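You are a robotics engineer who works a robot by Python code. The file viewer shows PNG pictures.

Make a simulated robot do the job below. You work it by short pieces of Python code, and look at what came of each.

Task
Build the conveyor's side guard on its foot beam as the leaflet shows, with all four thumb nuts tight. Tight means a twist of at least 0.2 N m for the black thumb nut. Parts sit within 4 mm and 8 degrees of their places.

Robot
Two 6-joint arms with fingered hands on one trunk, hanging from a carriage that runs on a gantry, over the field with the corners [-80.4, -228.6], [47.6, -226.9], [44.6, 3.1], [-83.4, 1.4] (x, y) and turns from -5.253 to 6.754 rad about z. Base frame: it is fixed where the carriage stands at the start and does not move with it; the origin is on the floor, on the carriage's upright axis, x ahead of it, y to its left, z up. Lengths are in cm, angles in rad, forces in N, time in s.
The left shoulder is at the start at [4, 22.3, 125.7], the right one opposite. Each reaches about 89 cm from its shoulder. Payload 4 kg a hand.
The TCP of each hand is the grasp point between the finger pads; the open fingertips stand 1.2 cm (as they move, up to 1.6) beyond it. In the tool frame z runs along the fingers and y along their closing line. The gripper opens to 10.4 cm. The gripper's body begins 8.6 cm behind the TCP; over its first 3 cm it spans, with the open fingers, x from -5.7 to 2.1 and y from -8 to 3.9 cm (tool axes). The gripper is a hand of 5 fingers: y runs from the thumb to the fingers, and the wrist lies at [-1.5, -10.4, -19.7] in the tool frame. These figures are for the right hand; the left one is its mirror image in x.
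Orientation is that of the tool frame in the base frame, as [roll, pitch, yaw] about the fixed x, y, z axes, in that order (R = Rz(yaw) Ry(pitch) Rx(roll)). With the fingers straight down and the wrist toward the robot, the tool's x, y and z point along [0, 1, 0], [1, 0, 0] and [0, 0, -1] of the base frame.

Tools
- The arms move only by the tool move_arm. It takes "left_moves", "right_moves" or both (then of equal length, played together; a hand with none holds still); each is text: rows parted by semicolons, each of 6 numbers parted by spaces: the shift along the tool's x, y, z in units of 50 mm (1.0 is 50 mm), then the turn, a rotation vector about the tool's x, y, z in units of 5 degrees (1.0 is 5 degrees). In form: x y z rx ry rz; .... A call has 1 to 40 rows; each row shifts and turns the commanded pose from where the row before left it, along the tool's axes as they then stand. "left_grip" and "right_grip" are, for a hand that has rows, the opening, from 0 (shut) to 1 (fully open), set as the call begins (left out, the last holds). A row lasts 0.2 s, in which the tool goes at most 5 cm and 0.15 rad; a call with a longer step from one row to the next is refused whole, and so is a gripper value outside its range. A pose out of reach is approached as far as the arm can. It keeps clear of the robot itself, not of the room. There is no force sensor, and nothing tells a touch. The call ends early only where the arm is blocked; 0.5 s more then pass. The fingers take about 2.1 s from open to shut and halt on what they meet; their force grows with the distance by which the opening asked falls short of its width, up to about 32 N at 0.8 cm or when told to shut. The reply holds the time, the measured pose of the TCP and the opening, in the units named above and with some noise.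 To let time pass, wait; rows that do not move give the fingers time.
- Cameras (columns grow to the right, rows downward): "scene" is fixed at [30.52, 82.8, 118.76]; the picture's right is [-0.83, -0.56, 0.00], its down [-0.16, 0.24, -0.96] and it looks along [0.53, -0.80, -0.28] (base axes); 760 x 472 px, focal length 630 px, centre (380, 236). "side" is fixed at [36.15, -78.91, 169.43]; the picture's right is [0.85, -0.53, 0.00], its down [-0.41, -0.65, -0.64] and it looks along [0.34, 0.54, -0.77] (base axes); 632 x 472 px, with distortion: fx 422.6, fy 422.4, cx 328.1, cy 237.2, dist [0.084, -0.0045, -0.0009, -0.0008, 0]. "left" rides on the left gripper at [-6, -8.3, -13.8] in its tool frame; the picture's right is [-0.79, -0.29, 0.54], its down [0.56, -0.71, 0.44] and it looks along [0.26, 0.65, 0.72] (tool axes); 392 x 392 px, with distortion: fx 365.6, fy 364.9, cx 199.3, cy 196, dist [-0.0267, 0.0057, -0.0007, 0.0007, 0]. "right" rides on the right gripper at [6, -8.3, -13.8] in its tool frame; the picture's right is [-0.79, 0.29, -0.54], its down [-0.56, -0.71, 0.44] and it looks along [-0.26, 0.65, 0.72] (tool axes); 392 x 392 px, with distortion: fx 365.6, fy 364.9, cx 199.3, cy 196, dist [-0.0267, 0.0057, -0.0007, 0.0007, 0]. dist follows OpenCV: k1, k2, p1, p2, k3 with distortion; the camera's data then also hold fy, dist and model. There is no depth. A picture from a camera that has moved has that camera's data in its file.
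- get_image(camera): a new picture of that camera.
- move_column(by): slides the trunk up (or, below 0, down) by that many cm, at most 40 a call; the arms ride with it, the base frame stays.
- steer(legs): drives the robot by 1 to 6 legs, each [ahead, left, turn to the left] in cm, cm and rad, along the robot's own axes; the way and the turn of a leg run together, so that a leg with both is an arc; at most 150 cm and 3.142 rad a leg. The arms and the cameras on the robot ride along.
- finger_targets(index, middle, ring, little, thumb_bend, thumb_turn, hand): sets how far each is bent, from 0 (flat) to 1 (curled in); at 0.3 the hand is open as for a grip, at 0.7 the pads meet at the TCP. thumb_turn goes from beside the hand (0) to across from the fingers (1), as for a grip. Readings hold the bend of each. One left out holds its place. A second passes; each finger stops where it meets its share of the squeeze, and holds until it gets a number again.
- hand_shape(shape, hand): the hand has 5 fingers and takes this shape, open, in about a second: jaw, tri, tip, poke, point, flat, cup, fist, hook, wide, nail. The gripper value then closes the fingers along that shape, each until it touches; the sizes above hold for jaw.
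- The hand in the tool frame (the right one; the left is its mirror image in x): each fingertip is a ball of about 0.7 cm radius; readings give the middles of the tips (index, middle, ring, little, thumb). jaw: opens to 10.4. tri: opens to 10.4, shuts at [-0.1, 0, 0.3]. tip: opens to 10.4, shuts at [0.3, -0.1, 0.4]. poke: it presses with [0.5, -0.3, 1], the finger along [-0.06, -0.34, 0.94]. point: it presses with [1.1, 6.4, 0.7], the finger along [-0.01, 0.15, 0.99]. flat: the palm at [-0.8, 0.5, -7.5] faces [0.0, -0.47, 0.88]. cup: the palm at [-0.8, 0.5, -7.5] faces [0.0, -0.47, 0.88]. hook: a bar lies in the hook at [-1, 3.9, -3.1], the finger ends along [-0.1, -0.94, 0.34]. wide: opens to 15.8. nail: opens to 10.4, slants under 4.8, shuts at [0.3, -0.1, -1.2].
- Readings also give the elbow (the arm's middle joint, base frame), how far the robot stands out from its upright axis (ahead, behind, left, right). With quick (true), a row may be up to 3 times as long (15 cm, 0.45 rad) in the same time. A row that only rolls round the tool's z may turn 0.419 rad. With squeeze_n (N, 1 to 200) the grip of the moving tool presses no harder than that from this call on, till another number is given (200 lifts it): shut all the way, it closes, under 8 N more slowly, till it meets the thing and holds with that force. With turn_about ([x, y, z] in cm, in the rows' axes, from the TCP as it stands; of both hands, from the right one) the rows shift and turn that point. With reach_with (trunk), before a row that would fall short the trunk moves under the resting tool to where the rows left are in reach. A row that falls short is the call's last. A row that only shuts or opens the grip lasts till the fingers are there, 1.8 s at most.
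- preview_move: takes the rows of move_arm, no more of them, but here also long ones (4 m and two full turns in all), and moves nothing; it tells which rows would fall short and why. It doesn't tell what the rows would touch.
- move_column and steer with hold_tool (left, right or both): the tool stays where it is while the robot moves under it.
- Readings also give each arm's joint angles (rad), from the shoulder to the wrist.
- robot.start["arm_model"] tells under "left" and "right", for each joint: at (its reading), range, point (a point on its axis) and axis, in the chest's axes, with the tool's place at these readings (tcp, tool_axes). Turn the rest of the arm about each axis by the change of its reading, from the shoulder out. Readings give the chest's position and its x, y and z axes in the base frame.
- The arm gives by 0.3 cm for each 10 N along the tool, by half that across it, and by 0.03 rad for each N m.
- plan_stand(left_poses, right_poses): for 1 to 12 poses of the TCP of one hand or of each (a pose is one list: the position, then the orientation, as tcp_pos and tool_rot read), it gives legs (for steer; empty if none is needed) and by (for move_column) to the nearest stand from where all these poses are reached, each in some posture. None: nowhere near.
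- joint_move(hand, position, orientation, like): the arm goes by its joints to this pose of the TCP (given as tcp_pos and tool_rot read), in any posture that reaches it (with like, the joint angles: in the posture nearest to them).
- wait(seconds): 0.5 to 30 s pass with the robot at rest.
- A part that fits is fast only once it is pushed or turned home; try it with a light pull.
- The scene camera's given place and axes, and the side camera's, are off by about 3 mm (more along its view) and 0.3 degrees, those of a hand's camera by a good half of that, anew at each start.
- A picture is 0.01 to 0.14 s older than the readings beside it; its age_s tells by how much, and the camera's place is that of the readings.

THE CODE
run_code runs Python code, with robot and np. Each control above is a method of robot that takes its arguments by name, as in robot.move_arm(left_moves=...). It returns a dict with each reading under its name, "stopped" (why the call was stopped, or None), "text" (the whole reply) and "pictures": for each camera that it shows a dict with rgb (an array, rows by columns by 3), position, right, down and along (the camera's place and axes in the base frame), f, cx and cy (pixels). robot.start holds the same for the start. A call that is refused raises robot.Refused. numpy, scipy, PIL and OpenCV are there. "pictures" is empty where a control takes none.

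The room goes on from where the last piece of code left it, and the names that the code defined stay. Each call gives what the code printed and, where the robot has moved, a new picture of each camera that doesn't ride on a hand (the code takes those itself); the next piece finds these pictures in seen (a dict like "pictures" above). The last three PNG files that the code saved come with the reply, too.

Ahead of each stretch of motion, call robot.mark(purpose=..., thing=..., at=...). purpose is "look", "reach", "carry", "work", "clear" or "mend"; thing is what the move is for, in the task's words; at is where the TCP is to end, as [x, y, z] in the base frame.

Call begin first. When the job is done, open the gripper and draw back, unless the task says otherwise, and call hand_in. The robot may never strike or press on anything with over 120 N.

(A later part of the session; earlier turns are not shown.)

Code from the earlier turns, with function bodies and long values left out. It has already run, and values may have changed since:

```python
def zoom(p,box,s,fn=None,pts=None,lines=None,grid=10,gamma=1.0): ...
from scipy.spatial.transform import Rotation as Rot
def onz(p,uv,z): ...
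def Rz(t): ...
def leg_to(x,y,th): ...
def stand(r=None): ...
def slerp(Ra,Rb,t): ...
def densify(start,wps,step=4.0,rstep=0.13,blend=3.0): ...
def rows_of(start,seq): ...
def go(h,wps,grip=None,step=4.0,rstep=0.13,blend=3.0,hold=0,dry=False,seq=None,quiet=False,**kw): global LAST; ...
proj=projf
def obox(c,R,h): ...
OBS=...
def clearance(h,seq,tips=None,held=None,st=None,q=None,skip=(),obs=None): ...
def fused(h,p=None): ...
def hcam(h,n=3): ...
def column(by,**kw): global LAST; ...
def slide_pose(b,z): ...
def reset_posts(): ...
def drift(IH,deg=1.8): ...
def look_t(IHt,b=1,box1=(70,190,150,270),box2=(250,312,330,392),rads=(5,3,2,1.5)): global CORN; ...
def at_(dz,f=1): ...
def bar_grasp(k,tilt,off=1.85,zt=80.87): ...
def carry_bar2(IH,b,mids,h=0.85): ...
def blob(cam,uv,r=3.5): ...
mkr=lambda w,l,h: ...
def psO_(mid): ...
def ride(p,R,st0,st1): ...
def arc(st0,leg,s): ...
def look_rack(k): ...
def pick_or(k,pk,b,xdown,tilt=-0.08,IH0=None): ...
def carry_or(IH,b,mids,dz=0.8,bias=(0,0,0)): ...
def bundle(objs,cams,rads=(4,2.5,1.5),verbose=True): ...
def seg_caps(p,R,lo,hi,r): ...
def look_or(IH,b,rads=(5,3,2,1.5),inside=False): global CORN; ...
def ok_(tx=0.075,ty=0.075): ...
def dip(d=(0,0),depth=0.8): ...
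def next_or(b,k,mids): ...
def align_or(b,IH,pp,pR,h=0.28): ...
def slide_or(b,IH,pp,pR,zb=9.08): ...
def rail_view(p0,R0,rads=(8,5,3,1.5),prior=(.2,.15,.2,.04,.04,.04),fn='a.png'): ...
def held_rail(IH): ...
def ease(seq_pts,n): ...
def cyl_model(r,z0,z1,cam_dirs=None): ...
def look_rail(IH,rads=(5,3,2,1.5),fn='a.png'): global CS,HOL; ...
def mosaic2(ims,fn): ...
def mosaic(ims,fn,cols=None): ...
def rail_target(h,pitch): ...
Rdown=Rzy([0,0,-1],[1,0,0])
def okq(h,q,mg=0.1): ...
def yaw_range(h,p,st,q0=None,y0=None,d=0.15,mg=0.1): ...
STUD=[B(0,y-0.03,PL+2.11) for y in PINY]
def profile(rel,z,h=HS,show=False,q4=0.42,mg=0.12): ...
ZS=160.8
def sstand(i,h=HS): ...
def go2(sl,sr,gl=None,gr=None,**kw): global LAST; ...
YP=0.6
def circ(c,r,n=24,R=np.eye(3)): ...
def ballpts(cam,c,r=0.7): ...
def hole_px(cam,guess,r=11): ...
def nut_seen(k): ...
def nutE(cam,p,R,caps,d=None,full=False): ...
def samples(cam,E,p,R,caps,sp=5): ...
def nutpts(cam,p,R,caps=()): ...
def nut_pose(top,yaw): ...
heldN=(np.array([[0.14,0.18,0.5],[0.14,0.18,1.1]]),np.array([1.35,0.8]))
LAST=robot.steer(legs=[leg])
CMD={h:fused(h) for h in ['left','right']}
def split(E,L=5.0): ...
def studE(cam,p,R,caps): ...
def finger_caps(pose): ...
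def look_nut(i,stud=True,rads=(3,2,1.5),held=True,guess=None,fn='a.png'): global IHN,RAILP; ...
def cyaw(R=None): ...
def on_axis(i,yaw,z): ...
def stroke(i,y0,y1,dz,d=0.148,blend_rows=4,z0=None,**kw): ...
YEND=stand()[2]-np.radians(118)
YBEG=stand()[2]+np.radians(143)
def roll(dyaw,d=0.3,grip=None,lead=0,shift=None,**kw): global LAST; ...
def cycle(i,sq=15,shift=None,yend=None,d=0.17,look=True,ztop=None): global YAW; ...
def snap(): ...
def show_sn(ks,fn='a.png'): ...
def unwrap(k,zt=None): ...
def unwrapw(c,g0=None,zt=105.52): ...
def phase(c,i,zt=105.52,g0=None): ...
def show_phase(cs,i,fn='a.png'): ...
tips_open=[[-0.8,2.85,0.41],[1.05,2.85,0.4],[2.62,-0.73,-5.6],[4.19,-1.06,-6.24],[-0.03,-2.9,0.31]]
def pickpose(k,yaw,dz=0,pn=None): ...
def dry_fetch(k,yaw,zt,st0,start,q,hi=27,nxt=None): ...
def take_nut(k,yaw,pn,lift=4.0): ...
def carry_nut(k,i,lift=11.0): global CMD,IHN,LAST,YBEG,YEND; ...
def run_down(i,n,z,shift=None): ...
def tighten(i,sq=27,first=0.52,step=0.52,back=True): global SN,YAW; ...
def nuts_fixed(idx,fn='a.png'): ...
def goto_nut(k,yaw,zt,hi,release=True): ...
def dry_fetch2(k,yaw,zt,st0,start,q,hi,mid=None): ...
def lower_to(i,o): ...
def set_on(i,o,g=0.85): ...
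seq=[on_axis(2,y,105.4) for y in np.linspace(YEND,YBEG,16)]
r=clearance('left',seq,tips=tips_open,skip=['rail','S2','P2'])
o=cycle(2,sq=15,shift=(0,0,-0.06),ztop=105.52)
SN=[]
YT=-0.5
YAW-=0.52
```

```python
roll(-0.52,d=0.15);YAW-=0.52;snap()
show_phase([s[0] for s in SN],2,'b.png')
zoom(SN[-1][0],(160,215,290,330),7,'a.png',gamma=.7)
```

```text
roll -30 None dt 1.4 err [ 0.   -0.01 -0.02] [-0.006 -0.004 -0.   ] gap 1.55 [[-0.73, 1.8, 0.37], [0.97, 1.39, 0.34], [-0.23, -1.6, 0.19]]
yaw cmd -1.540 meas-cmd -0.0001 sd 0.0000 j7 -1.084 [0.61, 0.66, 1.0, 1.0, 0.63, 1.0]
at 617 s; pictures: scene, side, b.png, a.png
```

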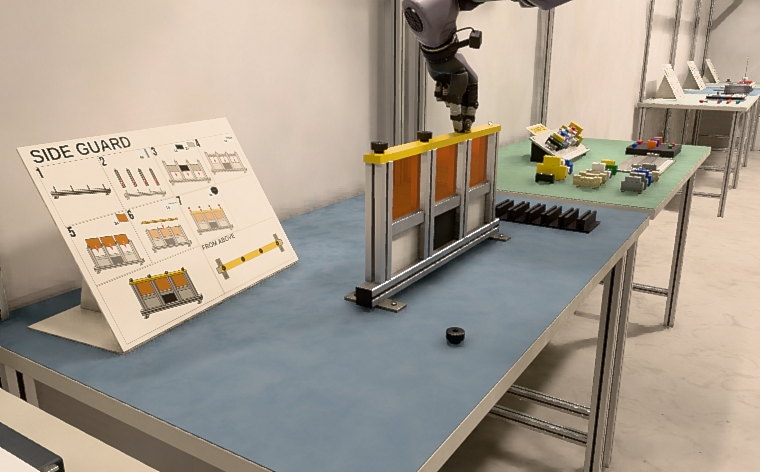

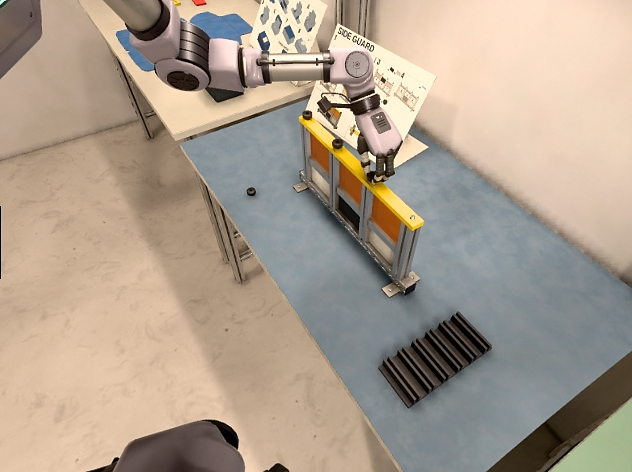

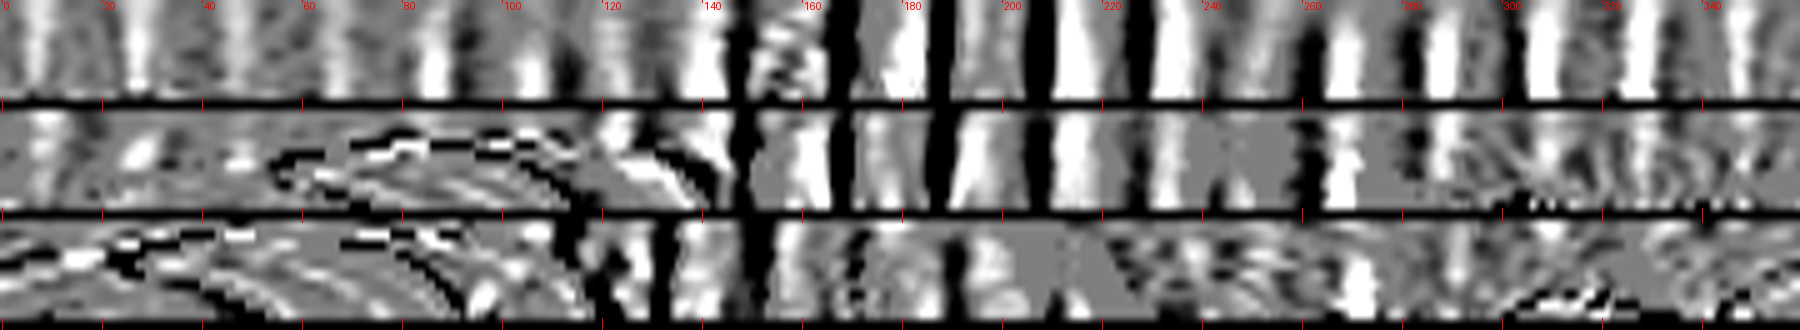

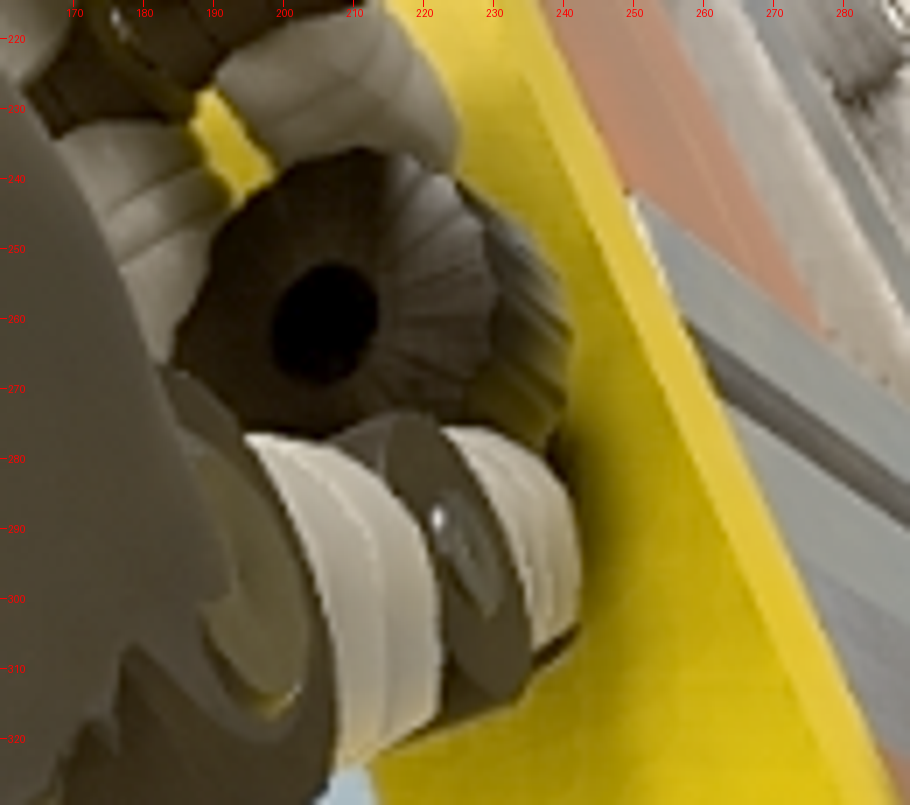

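```python
roll(-0.23,d=0.12);YAW-=0.23;snap()
show_phase([s[0] for s in SN],2,'b.png')
zoom(SN[-1][0],(160,215,290,330),7,'a.png',gamma=.7)
```

```text
roll -13 None dt 1.0 err [-0.05  0.01 -0.01] [-0.005 -0.003 -0.003] gap 1.54 [[-0.73, 1.8, 0.37], [0.97, 1.39, 0.34], [-0.23, -1.6, 0.19]]
yaw cmd -1.770 meas-cmd -0.0016 sd 0.0000 j7 -1.326 [0.62, 0.66, 1.0, 1.0, 0.63, 1.0]
at 618 s; pictures: scene, side, b.png, a.png
```

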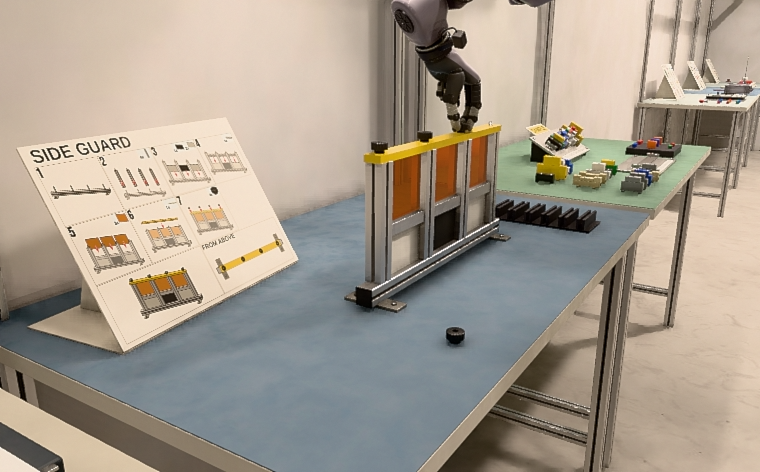

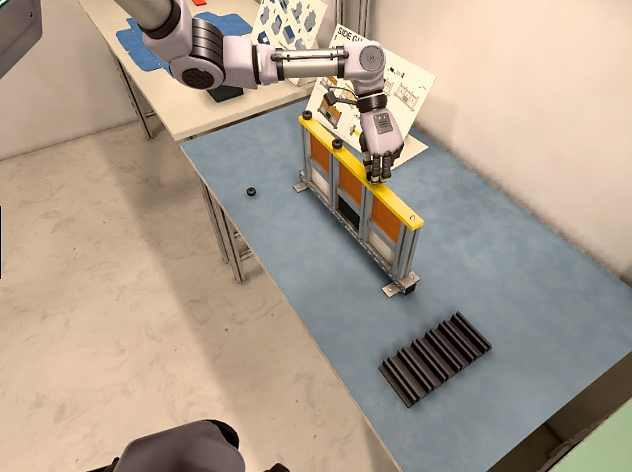

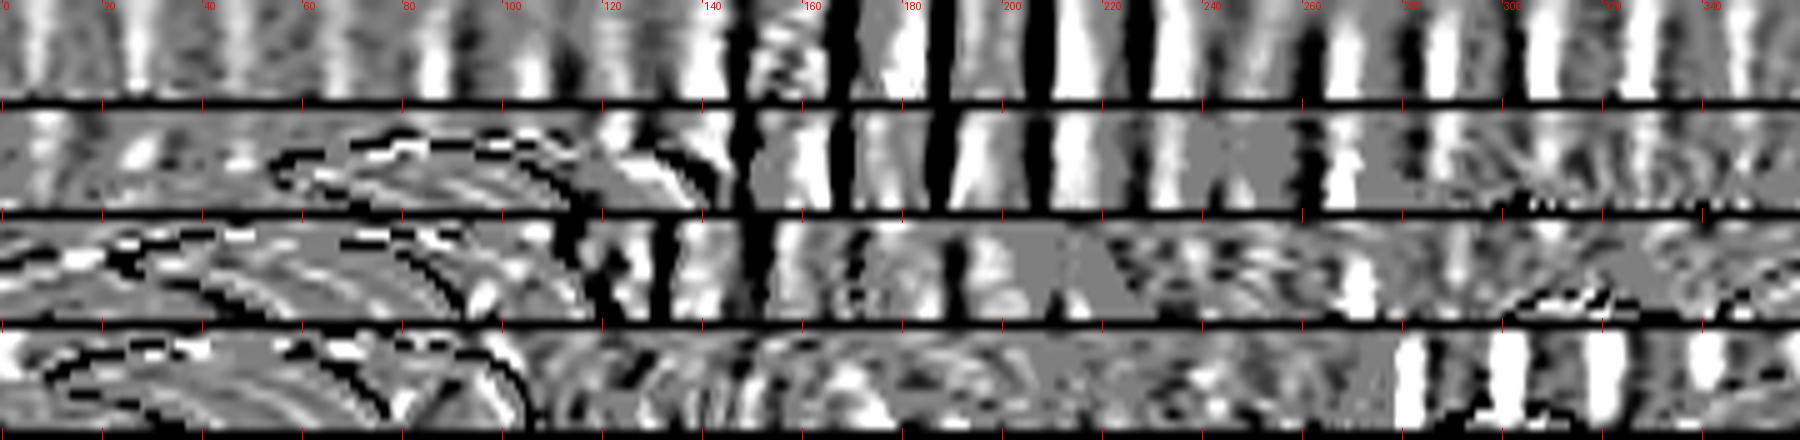

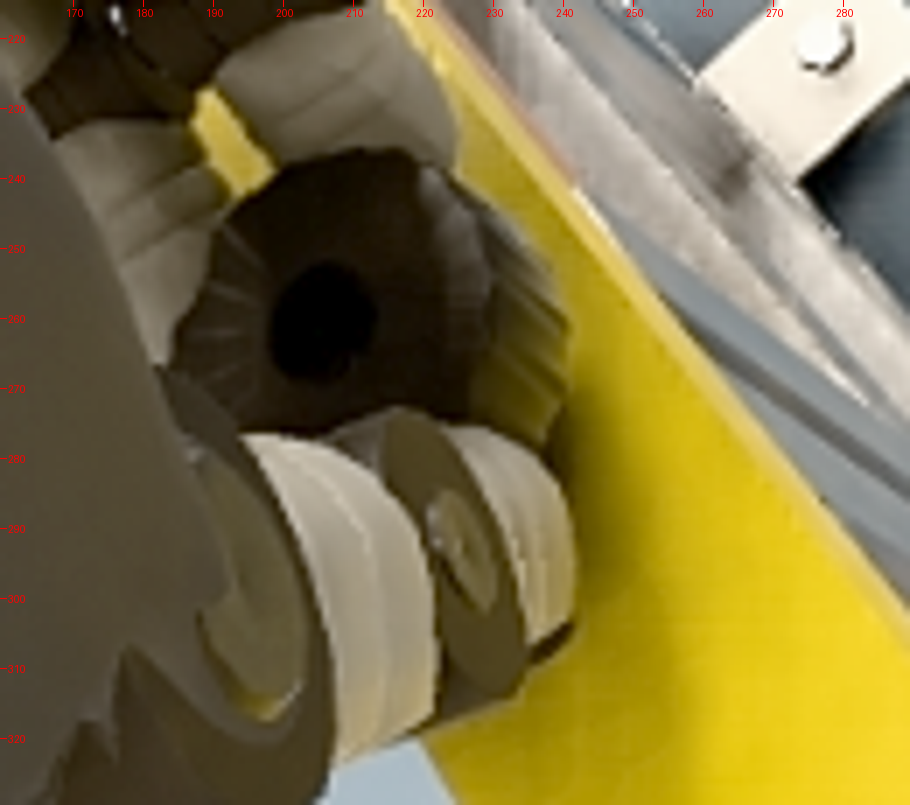

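```python
roll(-0.262,d=0.12);YAW-=0.262;snap()
show_phase([s[0] for s in SN[1:]],2,'b.png')
zoom(SN[-1][0],(160,215,290,330),7,'a.png',gamma=.7)
```

```text
roll -15 None dt 1.1 err [0.13 0.03 0.02] [-0.001  0.003  0.004] gap 1.54 [[-0.73, 1.8, 0.37], [0.97, 1.39, 0.34], [-0.19, -1.5, 0.15]]
yaw cmd -2.032 meas-cmd 0.0046 sd 0.0000 j7 -1.581 [0.61, 0.66, 1.0, 1.0, 0.63, 1.0]
at 620 s; pictures: scene, side, b.png, a.png
```

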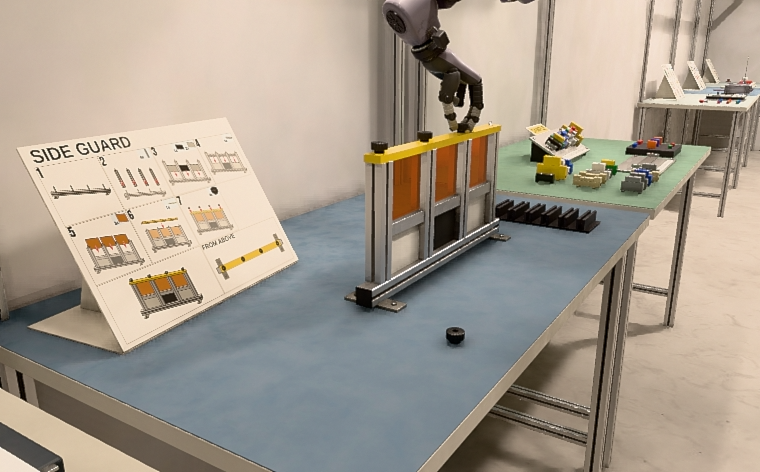

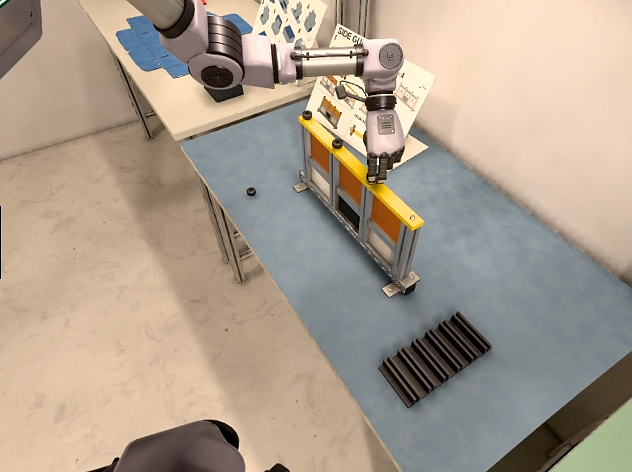

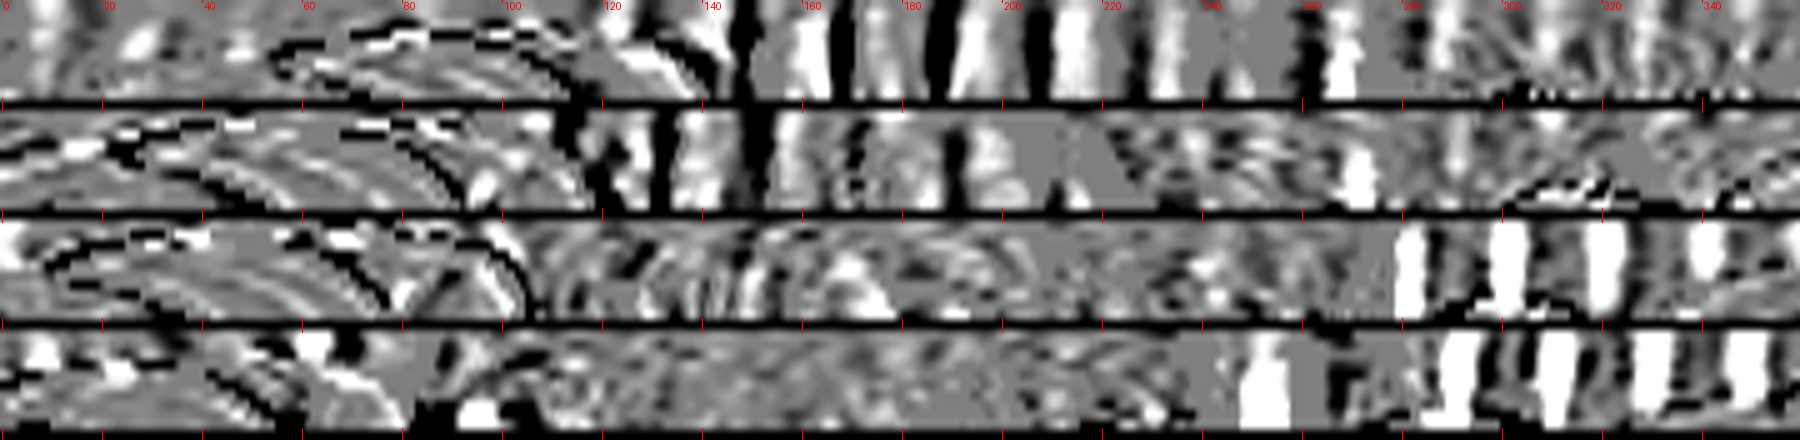

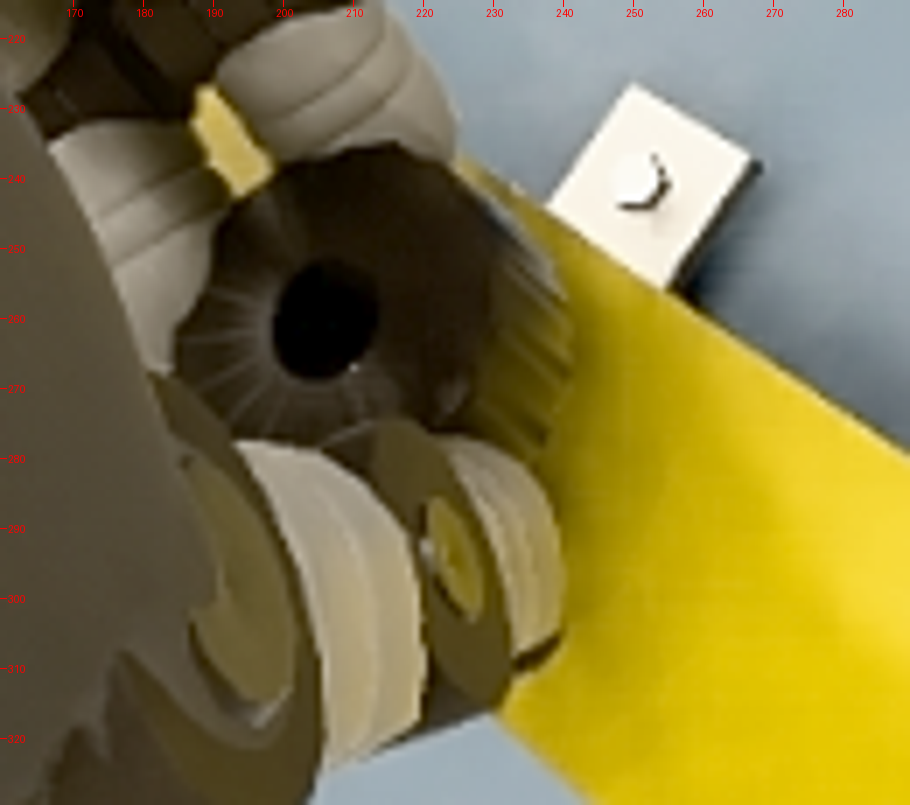

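```python
cA,poseA=hcam('left',16);rA=(LAST['left_tool_rot'],LAST['left_joint angles'],LAST['left_tcp_pos'])
robot.mark(purpose='clear',thing='thumb nut',at=[82.9,-23.3,108.6])
go('left',None,grip=0.40,hold=3,quiet=True)
cB,poseB=hcam('left',16);rB=(LAST['left_tool_rot'],LAST['left_joint angles'],LAST['left_tcp_pos'])
print(rA,rB,sep='\n');print('loaded minus free',Rot.from_matrix(poseA[1]@poseB[1].T).as_rotvec().round(4),(poseA[0]-poseB[0]).round(2))
mosaic([zoom(cA,(0,0,392,392),2,None),zoom(cB,(0,0,392,392),2,None)],'a.png',2)
show_phase([cA,cB],2,'b.png')
```

```text
left t 621.9 at [ 82.89 -23.04 105.34] err [-0.    0.09 -0.1 ] rot err [ 0.002  0.002 -0.007] gap 4.06 bend [0.54, 0.54, 0.95, 0.96, 0.56, 1.0] chest z 160.69
([3.138, 0.001, -0.458], [0.333, 0.426, 0.0, 1.194, 1.047, -1.566, -1.581], [83.03, -23.09, 105.48])
([3.14, 0.0, -0.47], [0.335, 0.426, 0.0, 1.19, 1.047, -1.573, -1.593], [82.95, -23.04, 105.4])
loaded minus free [-0.001  0.002  0.012] [ 0.12 -0.06  0.08]
at 622 s; pictures: scene, side, a.png, b.png
```

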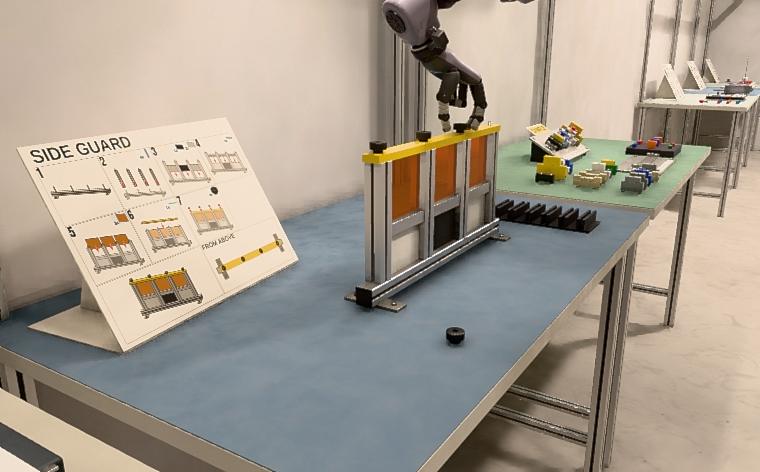

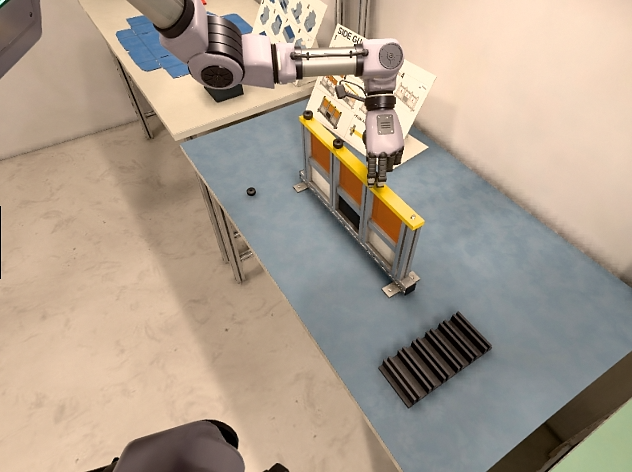

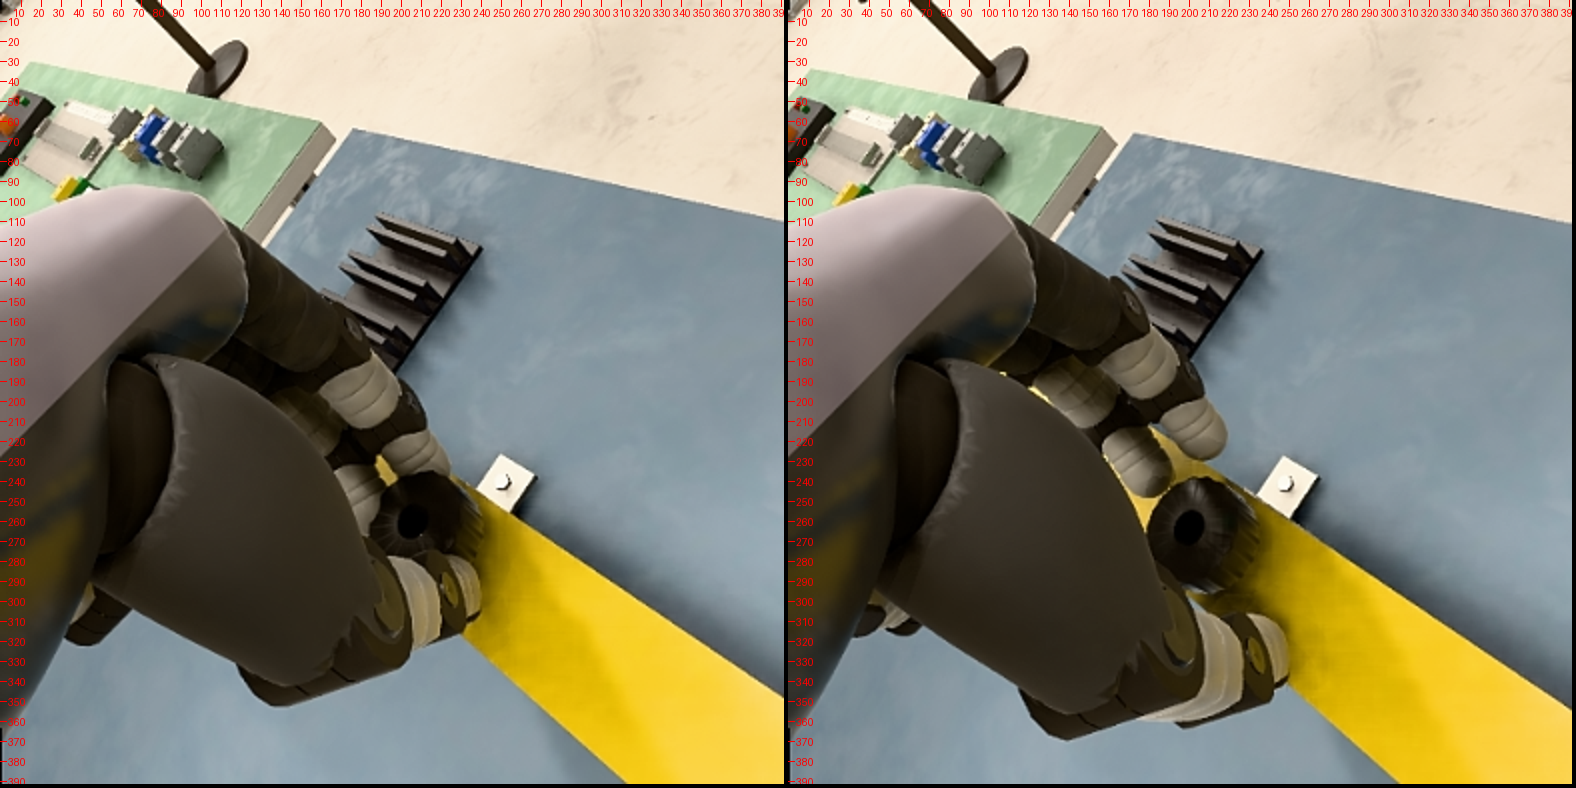

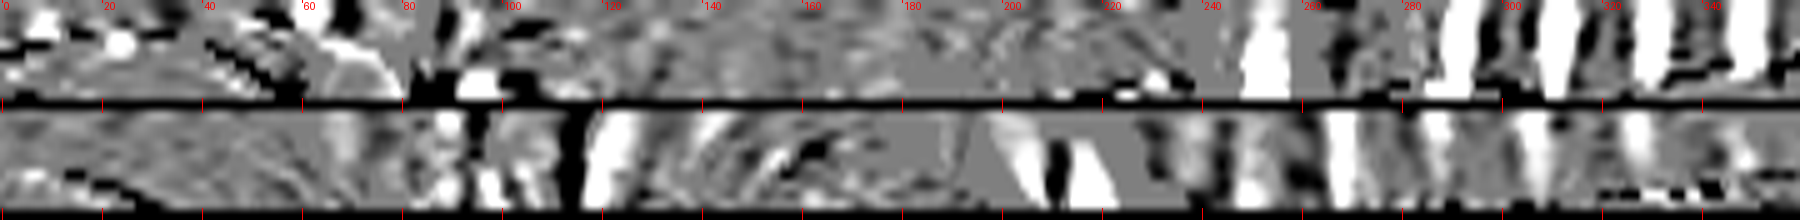

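```python
OBS['N2']=obox([82.93,-23.33,104.67],np.eye(3),[1.3,1.3,0.87])
YK=-1.5;ZT=150.0;HI=17.5
print(dry_fetch2('D',YK,ZT,stand(),CMD['left'],np.array(LAST['left_joint angles']),HI))
p0,R0=CMD['left'];pe,Re=pickpose('D',YK,HI)
seq=densify(CMD['left'],[(p0+[0,0,3.2],R0,2.0),(p0+[-7,3,3.4],slerp(R0,Re,0.35)),(pe,Re)],4.0,0.13,2.5)
r=clearance('left',seq[2:],tips=tips_open);print(r[0],min(r[2]),len(seq))
pv=robot.preview_move(left_moves=rows_of(CMD['left'],seq));print(pv['text'][:600])
assert r[0]>0.05 and min(r[2])[0]>1.2
```

```text
['out m 0.38', (3.77, 'N2', 2), 'down m 0.41', (8.25, 'foot1', 5), array([-0.39,  0.81,  0.  ,  0.9 ,  2.  , -0.98, -2.1 ])]
0.37587179977060914 (3.31, 'N2', 0) 13
every row is in reach
left fingertips at the last pose, as now bent (base frame): [[65.2, 8.3, 98.6], [67.0, 8.4, 98.6], [68.3, 12.0, 104.6], [69.9, 12.4, 105.2], [65.6, 14.0, 98.7]]
at 622 s; pictures: scene, side
```

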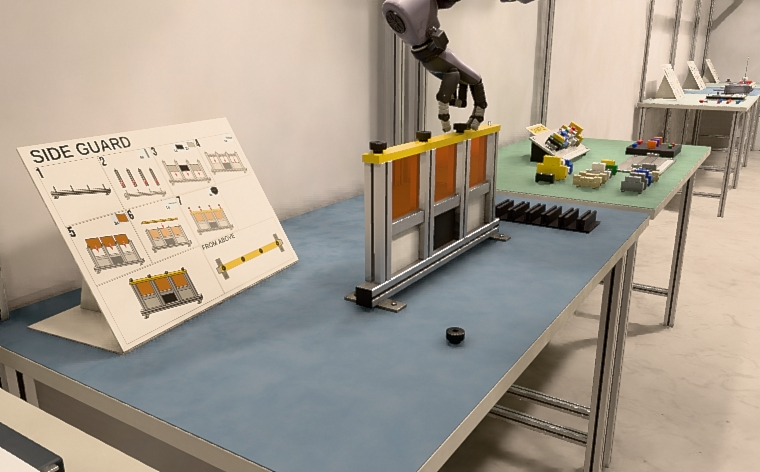

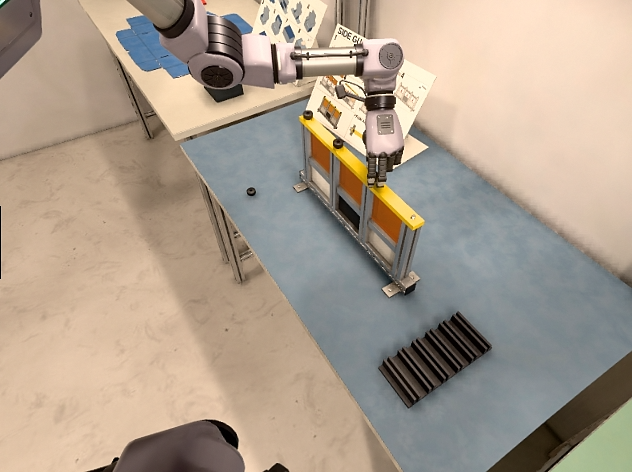

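```python
robot.mark(purpose='reach',thing='thumb nut',at=[float(v) for v in pickpose('D',YK)[0]])
go('left',None,seq=seq)
column(ZT-LAST['chest position'][2])
pn,c,pose=nut_seen('D')
u=proj(c,[pn])[0].astype(int);zoom(c,(u[0]-60,u[1]-50,u[0]+60,u[1]+50),7,'a.png',pts=nutpts(c,pn,np.eye(3)),gamma=.7)
print(CMD['left'][0],fused('left')[0])
```

```text
check left rows 13 margin 0.41 err 0.00 maxdq 0.20 elbow z 132 qend [-0.72  1.04  0.    1.28  2.27 -0.78 -1.99]
left t 625.0 at [65.72 10.97 98.82] err [ 0.18 -0.   -0.28] rot err [-0.001 -0.004 -0.008] gap 4.06 bend [0.54, 0.54, 0.95, 0.96, 0.56, 1.0] chest z 160.69
column 160.69 -> 150.04 None []
  right err [-0.05 -0.09  0.1 ]
nut D [65.653 10.958 81.58 ] was [65.638 10.922 81.58 ] px [267.37  296.373] 149.88004246284504
[65.534 10.975 88.45 ] [65.783 11.094 88.322]
at 627 s; pictures: scene, side, a.png
```

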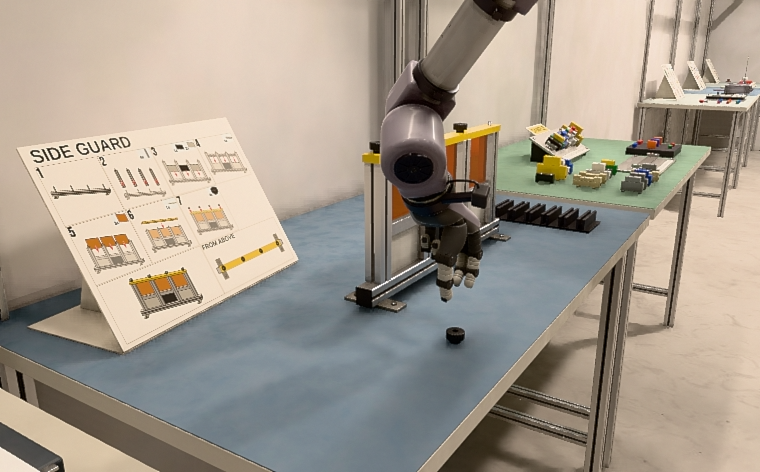

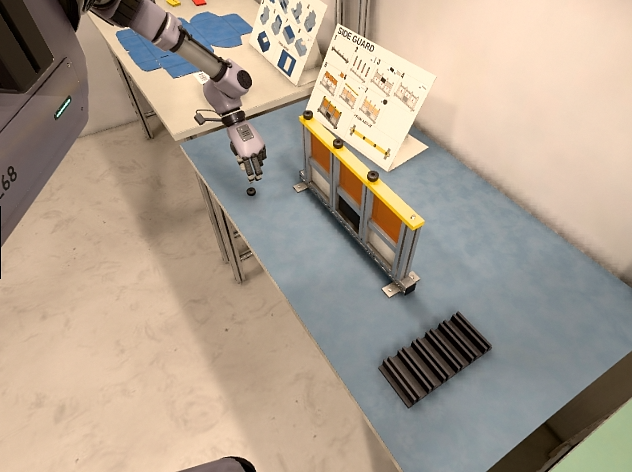

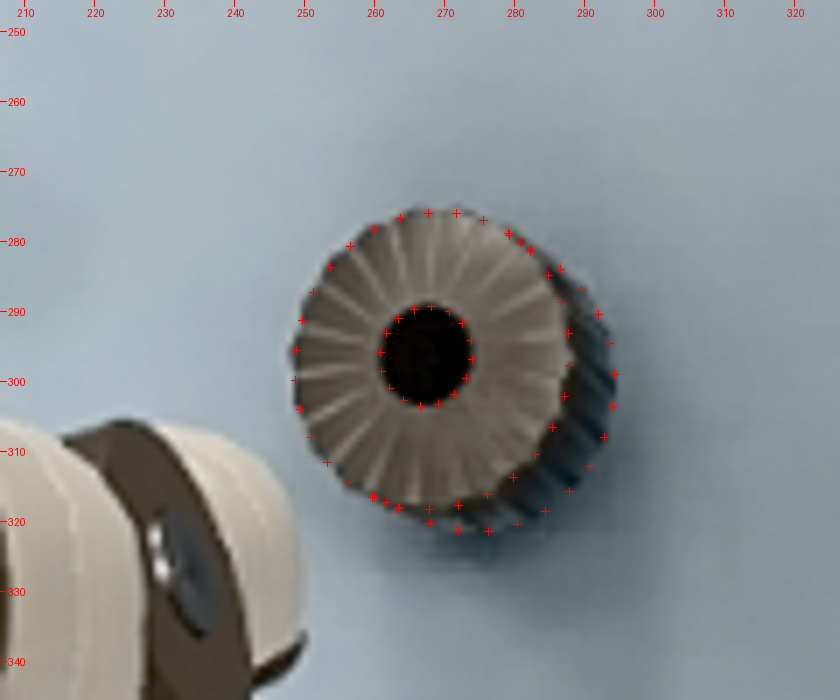

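```python
p,R=take_nut('D',YK,pn)
c,pose=hcam('left',3);zoom(c,(160,215,290,330),7,'a.png',gamma=.7)
uv,a=hole_px(c,(205,262));q=onz(c,uv,81.58);print(uv,q,pose[1].T@(q-pose[0]))
OBS.pop('nD',None)
LIFT=7.0
seq=densify(CMD['left'],[(p+[0,0,1.0],R,1.0),(p+[0,0,LIFT],R,3.5)],3.5,0.13,1.0)
r=clearance('left',seq,held=heldN,skip=['table']);print('lift',r[0],min(r[2]));q1=r[3]
s0=stand();s1=sstand(3);A=Rz(s1[2]-s0[2]);pp=np.r_[s1[0],s1[1],0]+A@(p+[0,0,LIFT+ZS-s0[3]]-np.r_[s0[0],s0[1],0])
hov=nut_pose(STUD[3]+[0,0,1.73+3.2],YP)
def way3(start): 
    return densify(start,[(np.array([77.0,-30.0,109.8]),slerp(start[1],hov[1],0.72)),hov],4.0,0.14,3.0)
seq=way3((pp,A@R));r=clearance('left',seq,held=heldN,st=s1,q=q1);print('to hover',r[0],r[1],min(r[2]),len(seq),r[3])
```

```text
0.5022221455097466 (8.37, 'foot1', 3)
left t 628.1 at [65.69 11.17 81.39] err [ 0.27  0.23 -0.27] rot err [ 0.003 -0.004 -0.011] gap 4.06 bend [0.54, 0.54, 0.95, 0.96, 0.56, 1.0] chest z 150.04
left t 630.2 at [65.68 11.16 81.38] err [ 0.26  0.22 -0.29] rot err [ 0.005 -0.004 -0.011] gap 1.9 bend [0.64, 0.66, 0.98, 0.99, 0.61, 1.0] chest z 150.03
[[-0.65, 1.54, 0.35], [1.04, 1.34, 0.33], [2.58, -0.71, -5.99], [4.24, -1.01, -6.63], [0.03, -1.9, 0.26]]
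[206.068 267.575] [65.719 11.251 81.58 ] [ 0.004 -0.076 -0.126]
lift 0.3966561731470133 (8.99, 'foot1', 0)
to hover 0.02760533711357996 0.9641221727031195 (3.03, 'S3', 14) 15 [ 0.118 -0.007  0.     1.509 -0.613 -1.398  1.237]
at 630 s; pictures: scene, side, a.png
```

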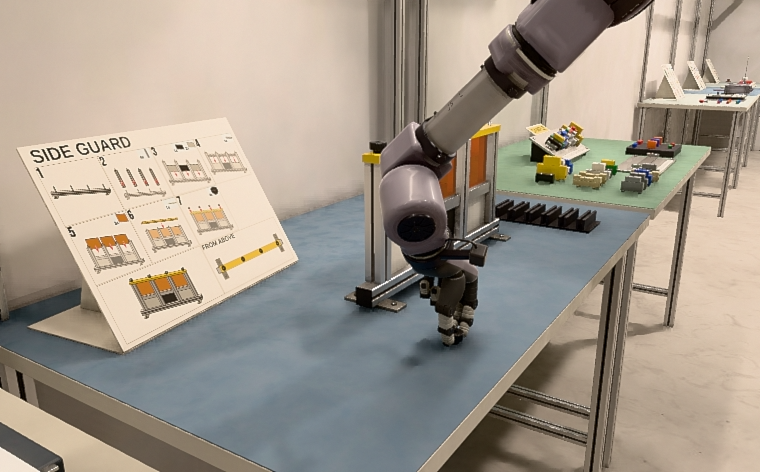

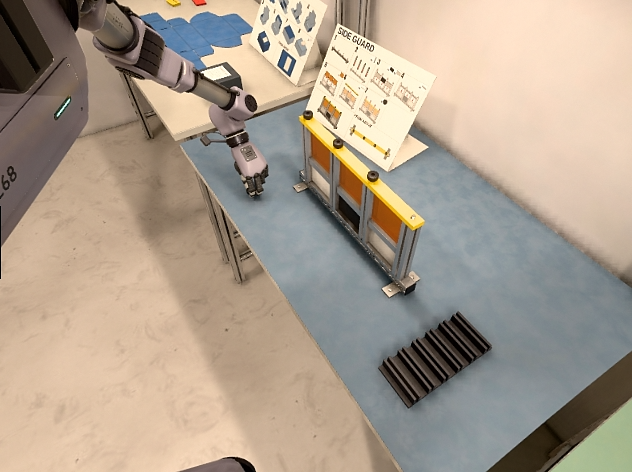

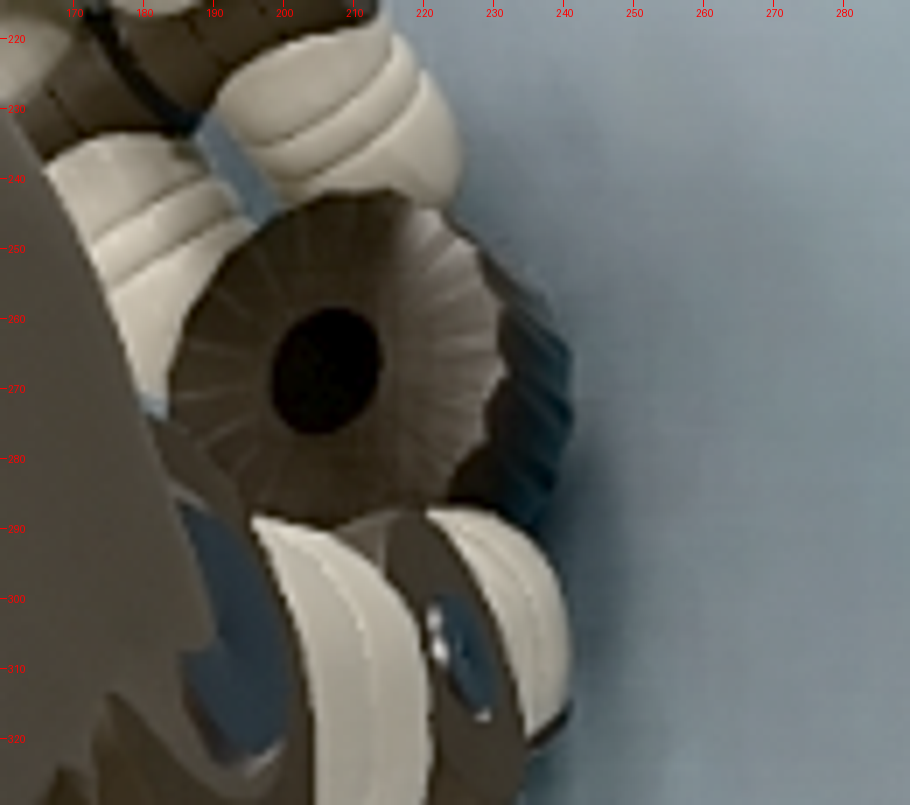

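```python
def way3(start,f,wp):
    return densify(start,[(np.array(wp),slerp(start[1],hov[1],f)),hov],4.0,0.14,3.0)
for wp in ([77.0,-30.0,109.8],[77,-33,109.0],[79,-32,109.8]):
    for f in (0.2,0.3,0.4,0.5,0.6):
        seq=way3((pp,A@R),f,wp);r=clearance('left',seq,held=heldN,st=s1,q=q1);print(wp,f,'m %.2f dq %.2f'%(r[0],r[1]),min(r[2]),len(seq))
```

```text
[77.0, -30.0, 109.8] 0.2 m 0.28 dq 0.35 (3.03, 'S3', 19) 20
[77.0, -30.0, 109.8] 0.3 m 0.20 dq 0.46 (3.03, 'S3', 18) 19
[77.0, -30.0, 109.8] 0.4 m 0.14 dq 0.58 (3.03, 'S3', 16) 17
[77.0, -30.0, 109.8] 0.5 m 0.09 dq 0.66 (3.03, 'S3', 15) 16
[77.0, -30.0, 109.8] 0.6 m 0.05 dq 0.77 (3.03, 'S3', 14) 15
[77, -33, 109.0] 0.2 m 0.32 dq 0.32 (2.99, 'S3', 19) 21
[77, -33, 109.0] 0.3 m 0.25 dq 0.41 (2.99, 'S3', 17) 19
[77, -33, 109.0] 0.4 m 0.19 dq 0.50 (2.99, 'S3', 16) 18
[77, -33, 109.0] 0.5 m 0.13 dq 0.62 (3.0, 'S3', 14) 16
[77, -33, 109.0] 0.6 m 0.09 dq 0.70 (3.03, 'S3', 13) 15
[79, -32, 109.8] 0.2 m 0.33 dq 0.31 (3.03, 'S3', 20) 21
[79, -32, 109.8] 0.3 m 0.26 dq 0.41 (3.03, 'S3', 18) 19
[79, -32, 109.8] 0.4 m 0.19 dq 0.51 (3.03, 'S3', 17) 18
[79, -32, 109.8] 0.5 m 0.13 dq 0.59 (3.03, 'S3', 15) 16
[79, -32, 109.8] 0.6 m 0.09 dq 0.67 (3.03, 'S3', 14) 15
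at 630 s; pictures: none, as the robot has not moved
```

```python
robot.mark(purpose='carry',thing='thumb nut',at=[float(v) for v in hov[0]-[0,0,3.8]])
p,R=CMD['left']
seq=densify(CMD['left'],[(p+[0,0,1.0],R,1.0),(p+[0,0,LIFT],R,3.5)],3.5,0.13,1.0)
go('left',None,seq=seq,quiet=True)
column(ZS-LAST['chest position'][2])
LAST=robot.steer(legs=[leg_to(*s1[:3])]);print(LAST['stopped'],LAST['robot x, y, heading'],s1)
CMD={h:fused(h) for h in ['left','right']}
YEND=stand()[2]-np.radians(118);YBEG=stand()[2]+np.radians(143)
seq=way3(CMD['left'],0.25,[77.5,-33,109.6]);r=clearance('left',seq,held=heldN);print('to hover',r[0],r[1],min(r[2]))
assert r[0]>0.15 and min(r[2])[0]>1.5 and LAST['left_finger_gap']>1.3
go('left',None,seq=seq,quiet=True);print(LAST['left_fingertips'])
IHN=(np.array([0.0,-0.08,-0.25]),Rdown.T@Rz(-YP))
o=look_nut(3,rads=(5,3,2,1.5))
```

```text
left t 631.3 at [65.61 10.95 88.54] err [ 0.19  0.01 -0.12] rot err [ 0.007 -0.002 -0.008] gap 1.83 bend [0.65, 0.67, 1.0, 1.0, 0.61, 1.0] chest z 150.03
column 150.03 -> 160.92 None []
  right err [-0.01 -0.06 -0.13]
None [23.41, -40.98, -0.6] (23.734700135008026, -40.944342954621014, -0.6, 160.8)
to hover 0.2863855288842877 0.36559763353225094 (3.03, 'S3', 19)
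left t 639.1 at [ 82.97 -37.62 109.63] err [-0.12 -0.1   0.08] rot err [-0.002 -0.005  0.003] gap 1.76 bend [0.64, 0.66, 1.0, 1.0, 0.6, 1.0] chest z 160.69
[[-0.65, 1.54, 0.35], [1.0, 1.27, 0.32], [2.66, -0.41, -6.6], [4.3, -0.68, -6.98], [-0.07, -1.87, 0.16]]
bundle [(0, 'rail', 49, 0.25), (0, 'nut', 44, 0.22), (0, 'stud', 13, 0.3), (1, 'rail', 66, 0.3), (1, 'nut', 12, 0.1), (1, 'stud', 6, 0.09), (2, 'rail', 43, 0.17)]
 cam shifts [[0.03, 0.02, -0.12], [-0.01, -0.01, 0.05], [-0.06, 0.02, -0.01]]
nut top [ 83.012 -37.665 109.804] tilt [-0.7  0.6] | bottom rel stud tip [-0.21 -0.36  3.5 ] | over rail 4.31
stud [ 83.204 -37.328 104.623] [0.07 0.03 0.  ] rail moved [ 0.02 -0.02  0.  ] nut in tool (raw pose) [-0.07 -0.11 -0.2 ] (registered) [-0.07 -0.15 -0.32]
at 639 s; pictures: scene, side, a.png
```

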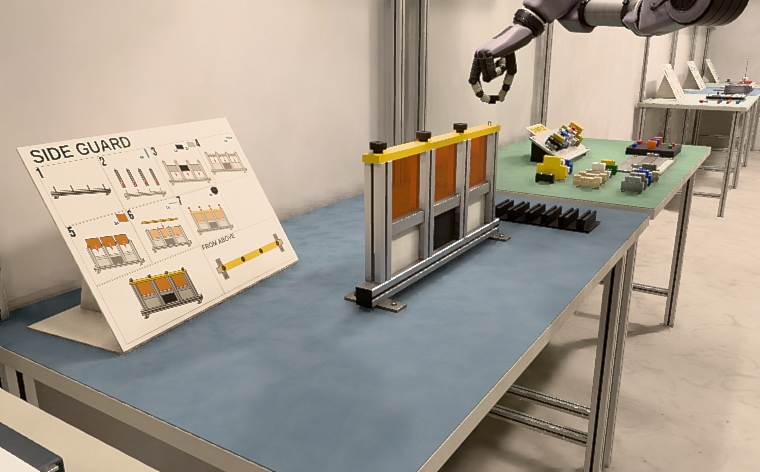

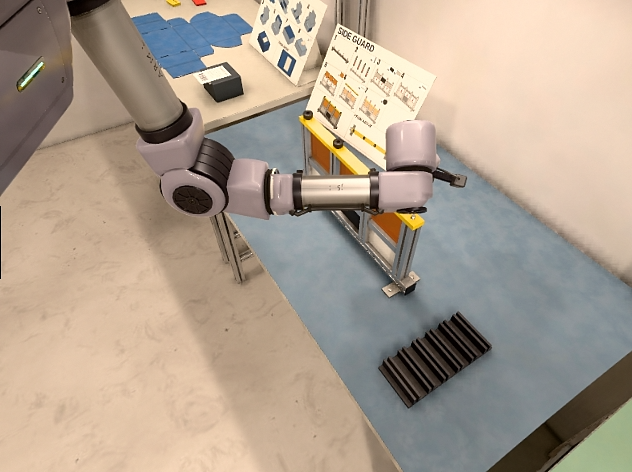

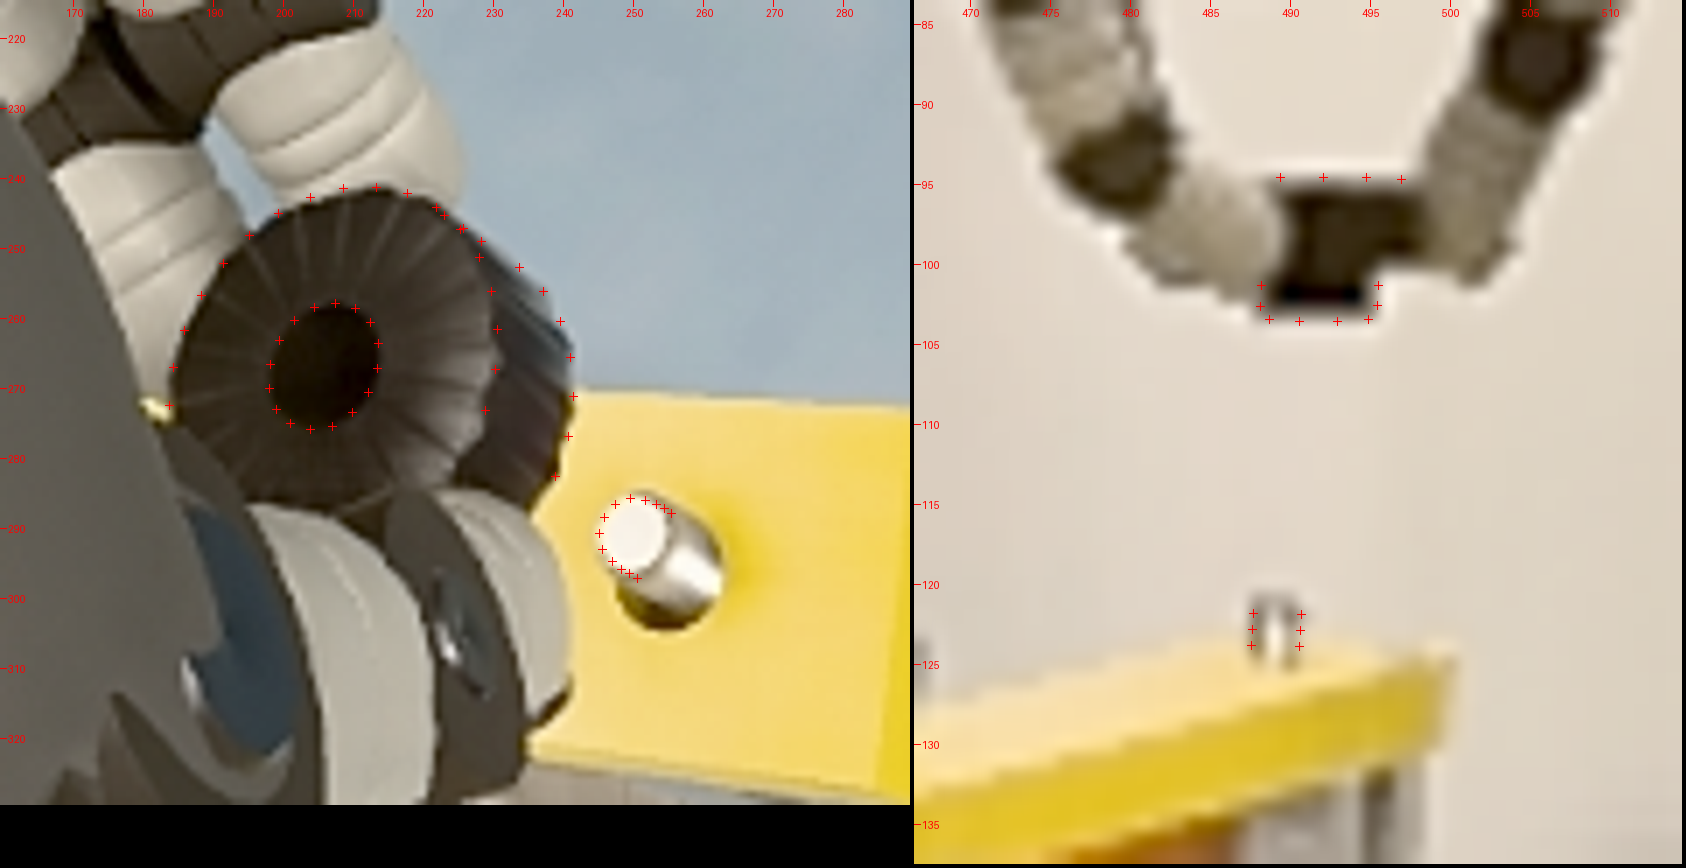

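```python
o=lower_to(3,o)
```

```text
[ 0.201  0.348 -3.214]
left t 640.0 at [ 83.22 -37.3  106.57] err [-0.07 -0.12  0.24] rot err [ 0.    -0.004  0.003] gap 1.77 bend [0.65, 0.66, 1.0, 1.0, 0.6, 1.0] chest z 160.69
bundle [(0, 'rail', 41, 0.29), (0, 'nut', 43, 0.23), (1, 'rail', 67, 0.3), (1, 'nut', 11, 0.12), (2, 'rail', 44, 0.17)]
 cam shifts [[0.0, 0.07, -0.15], [-0.0, -0.01, 0.06], [-0.04, 0.01, -0.02]]
nut top [ 83.129 -37.344 106.662] tilt [-0.7  0.9] | bottom rel stud tip [-0.1  -0.04  0.37] | over rail 1.16
stud [ 83.204 -37.328 104.61 ] [0. 0. 0.] rail moved [ 0.06 -0.01  0.01] nut in tool (raw pose) [ 0.01 -0.12 -0.18] (registered) [-0.05 -0.16 -0.33]
at 640 s; pictures: scene, side, a.png
```

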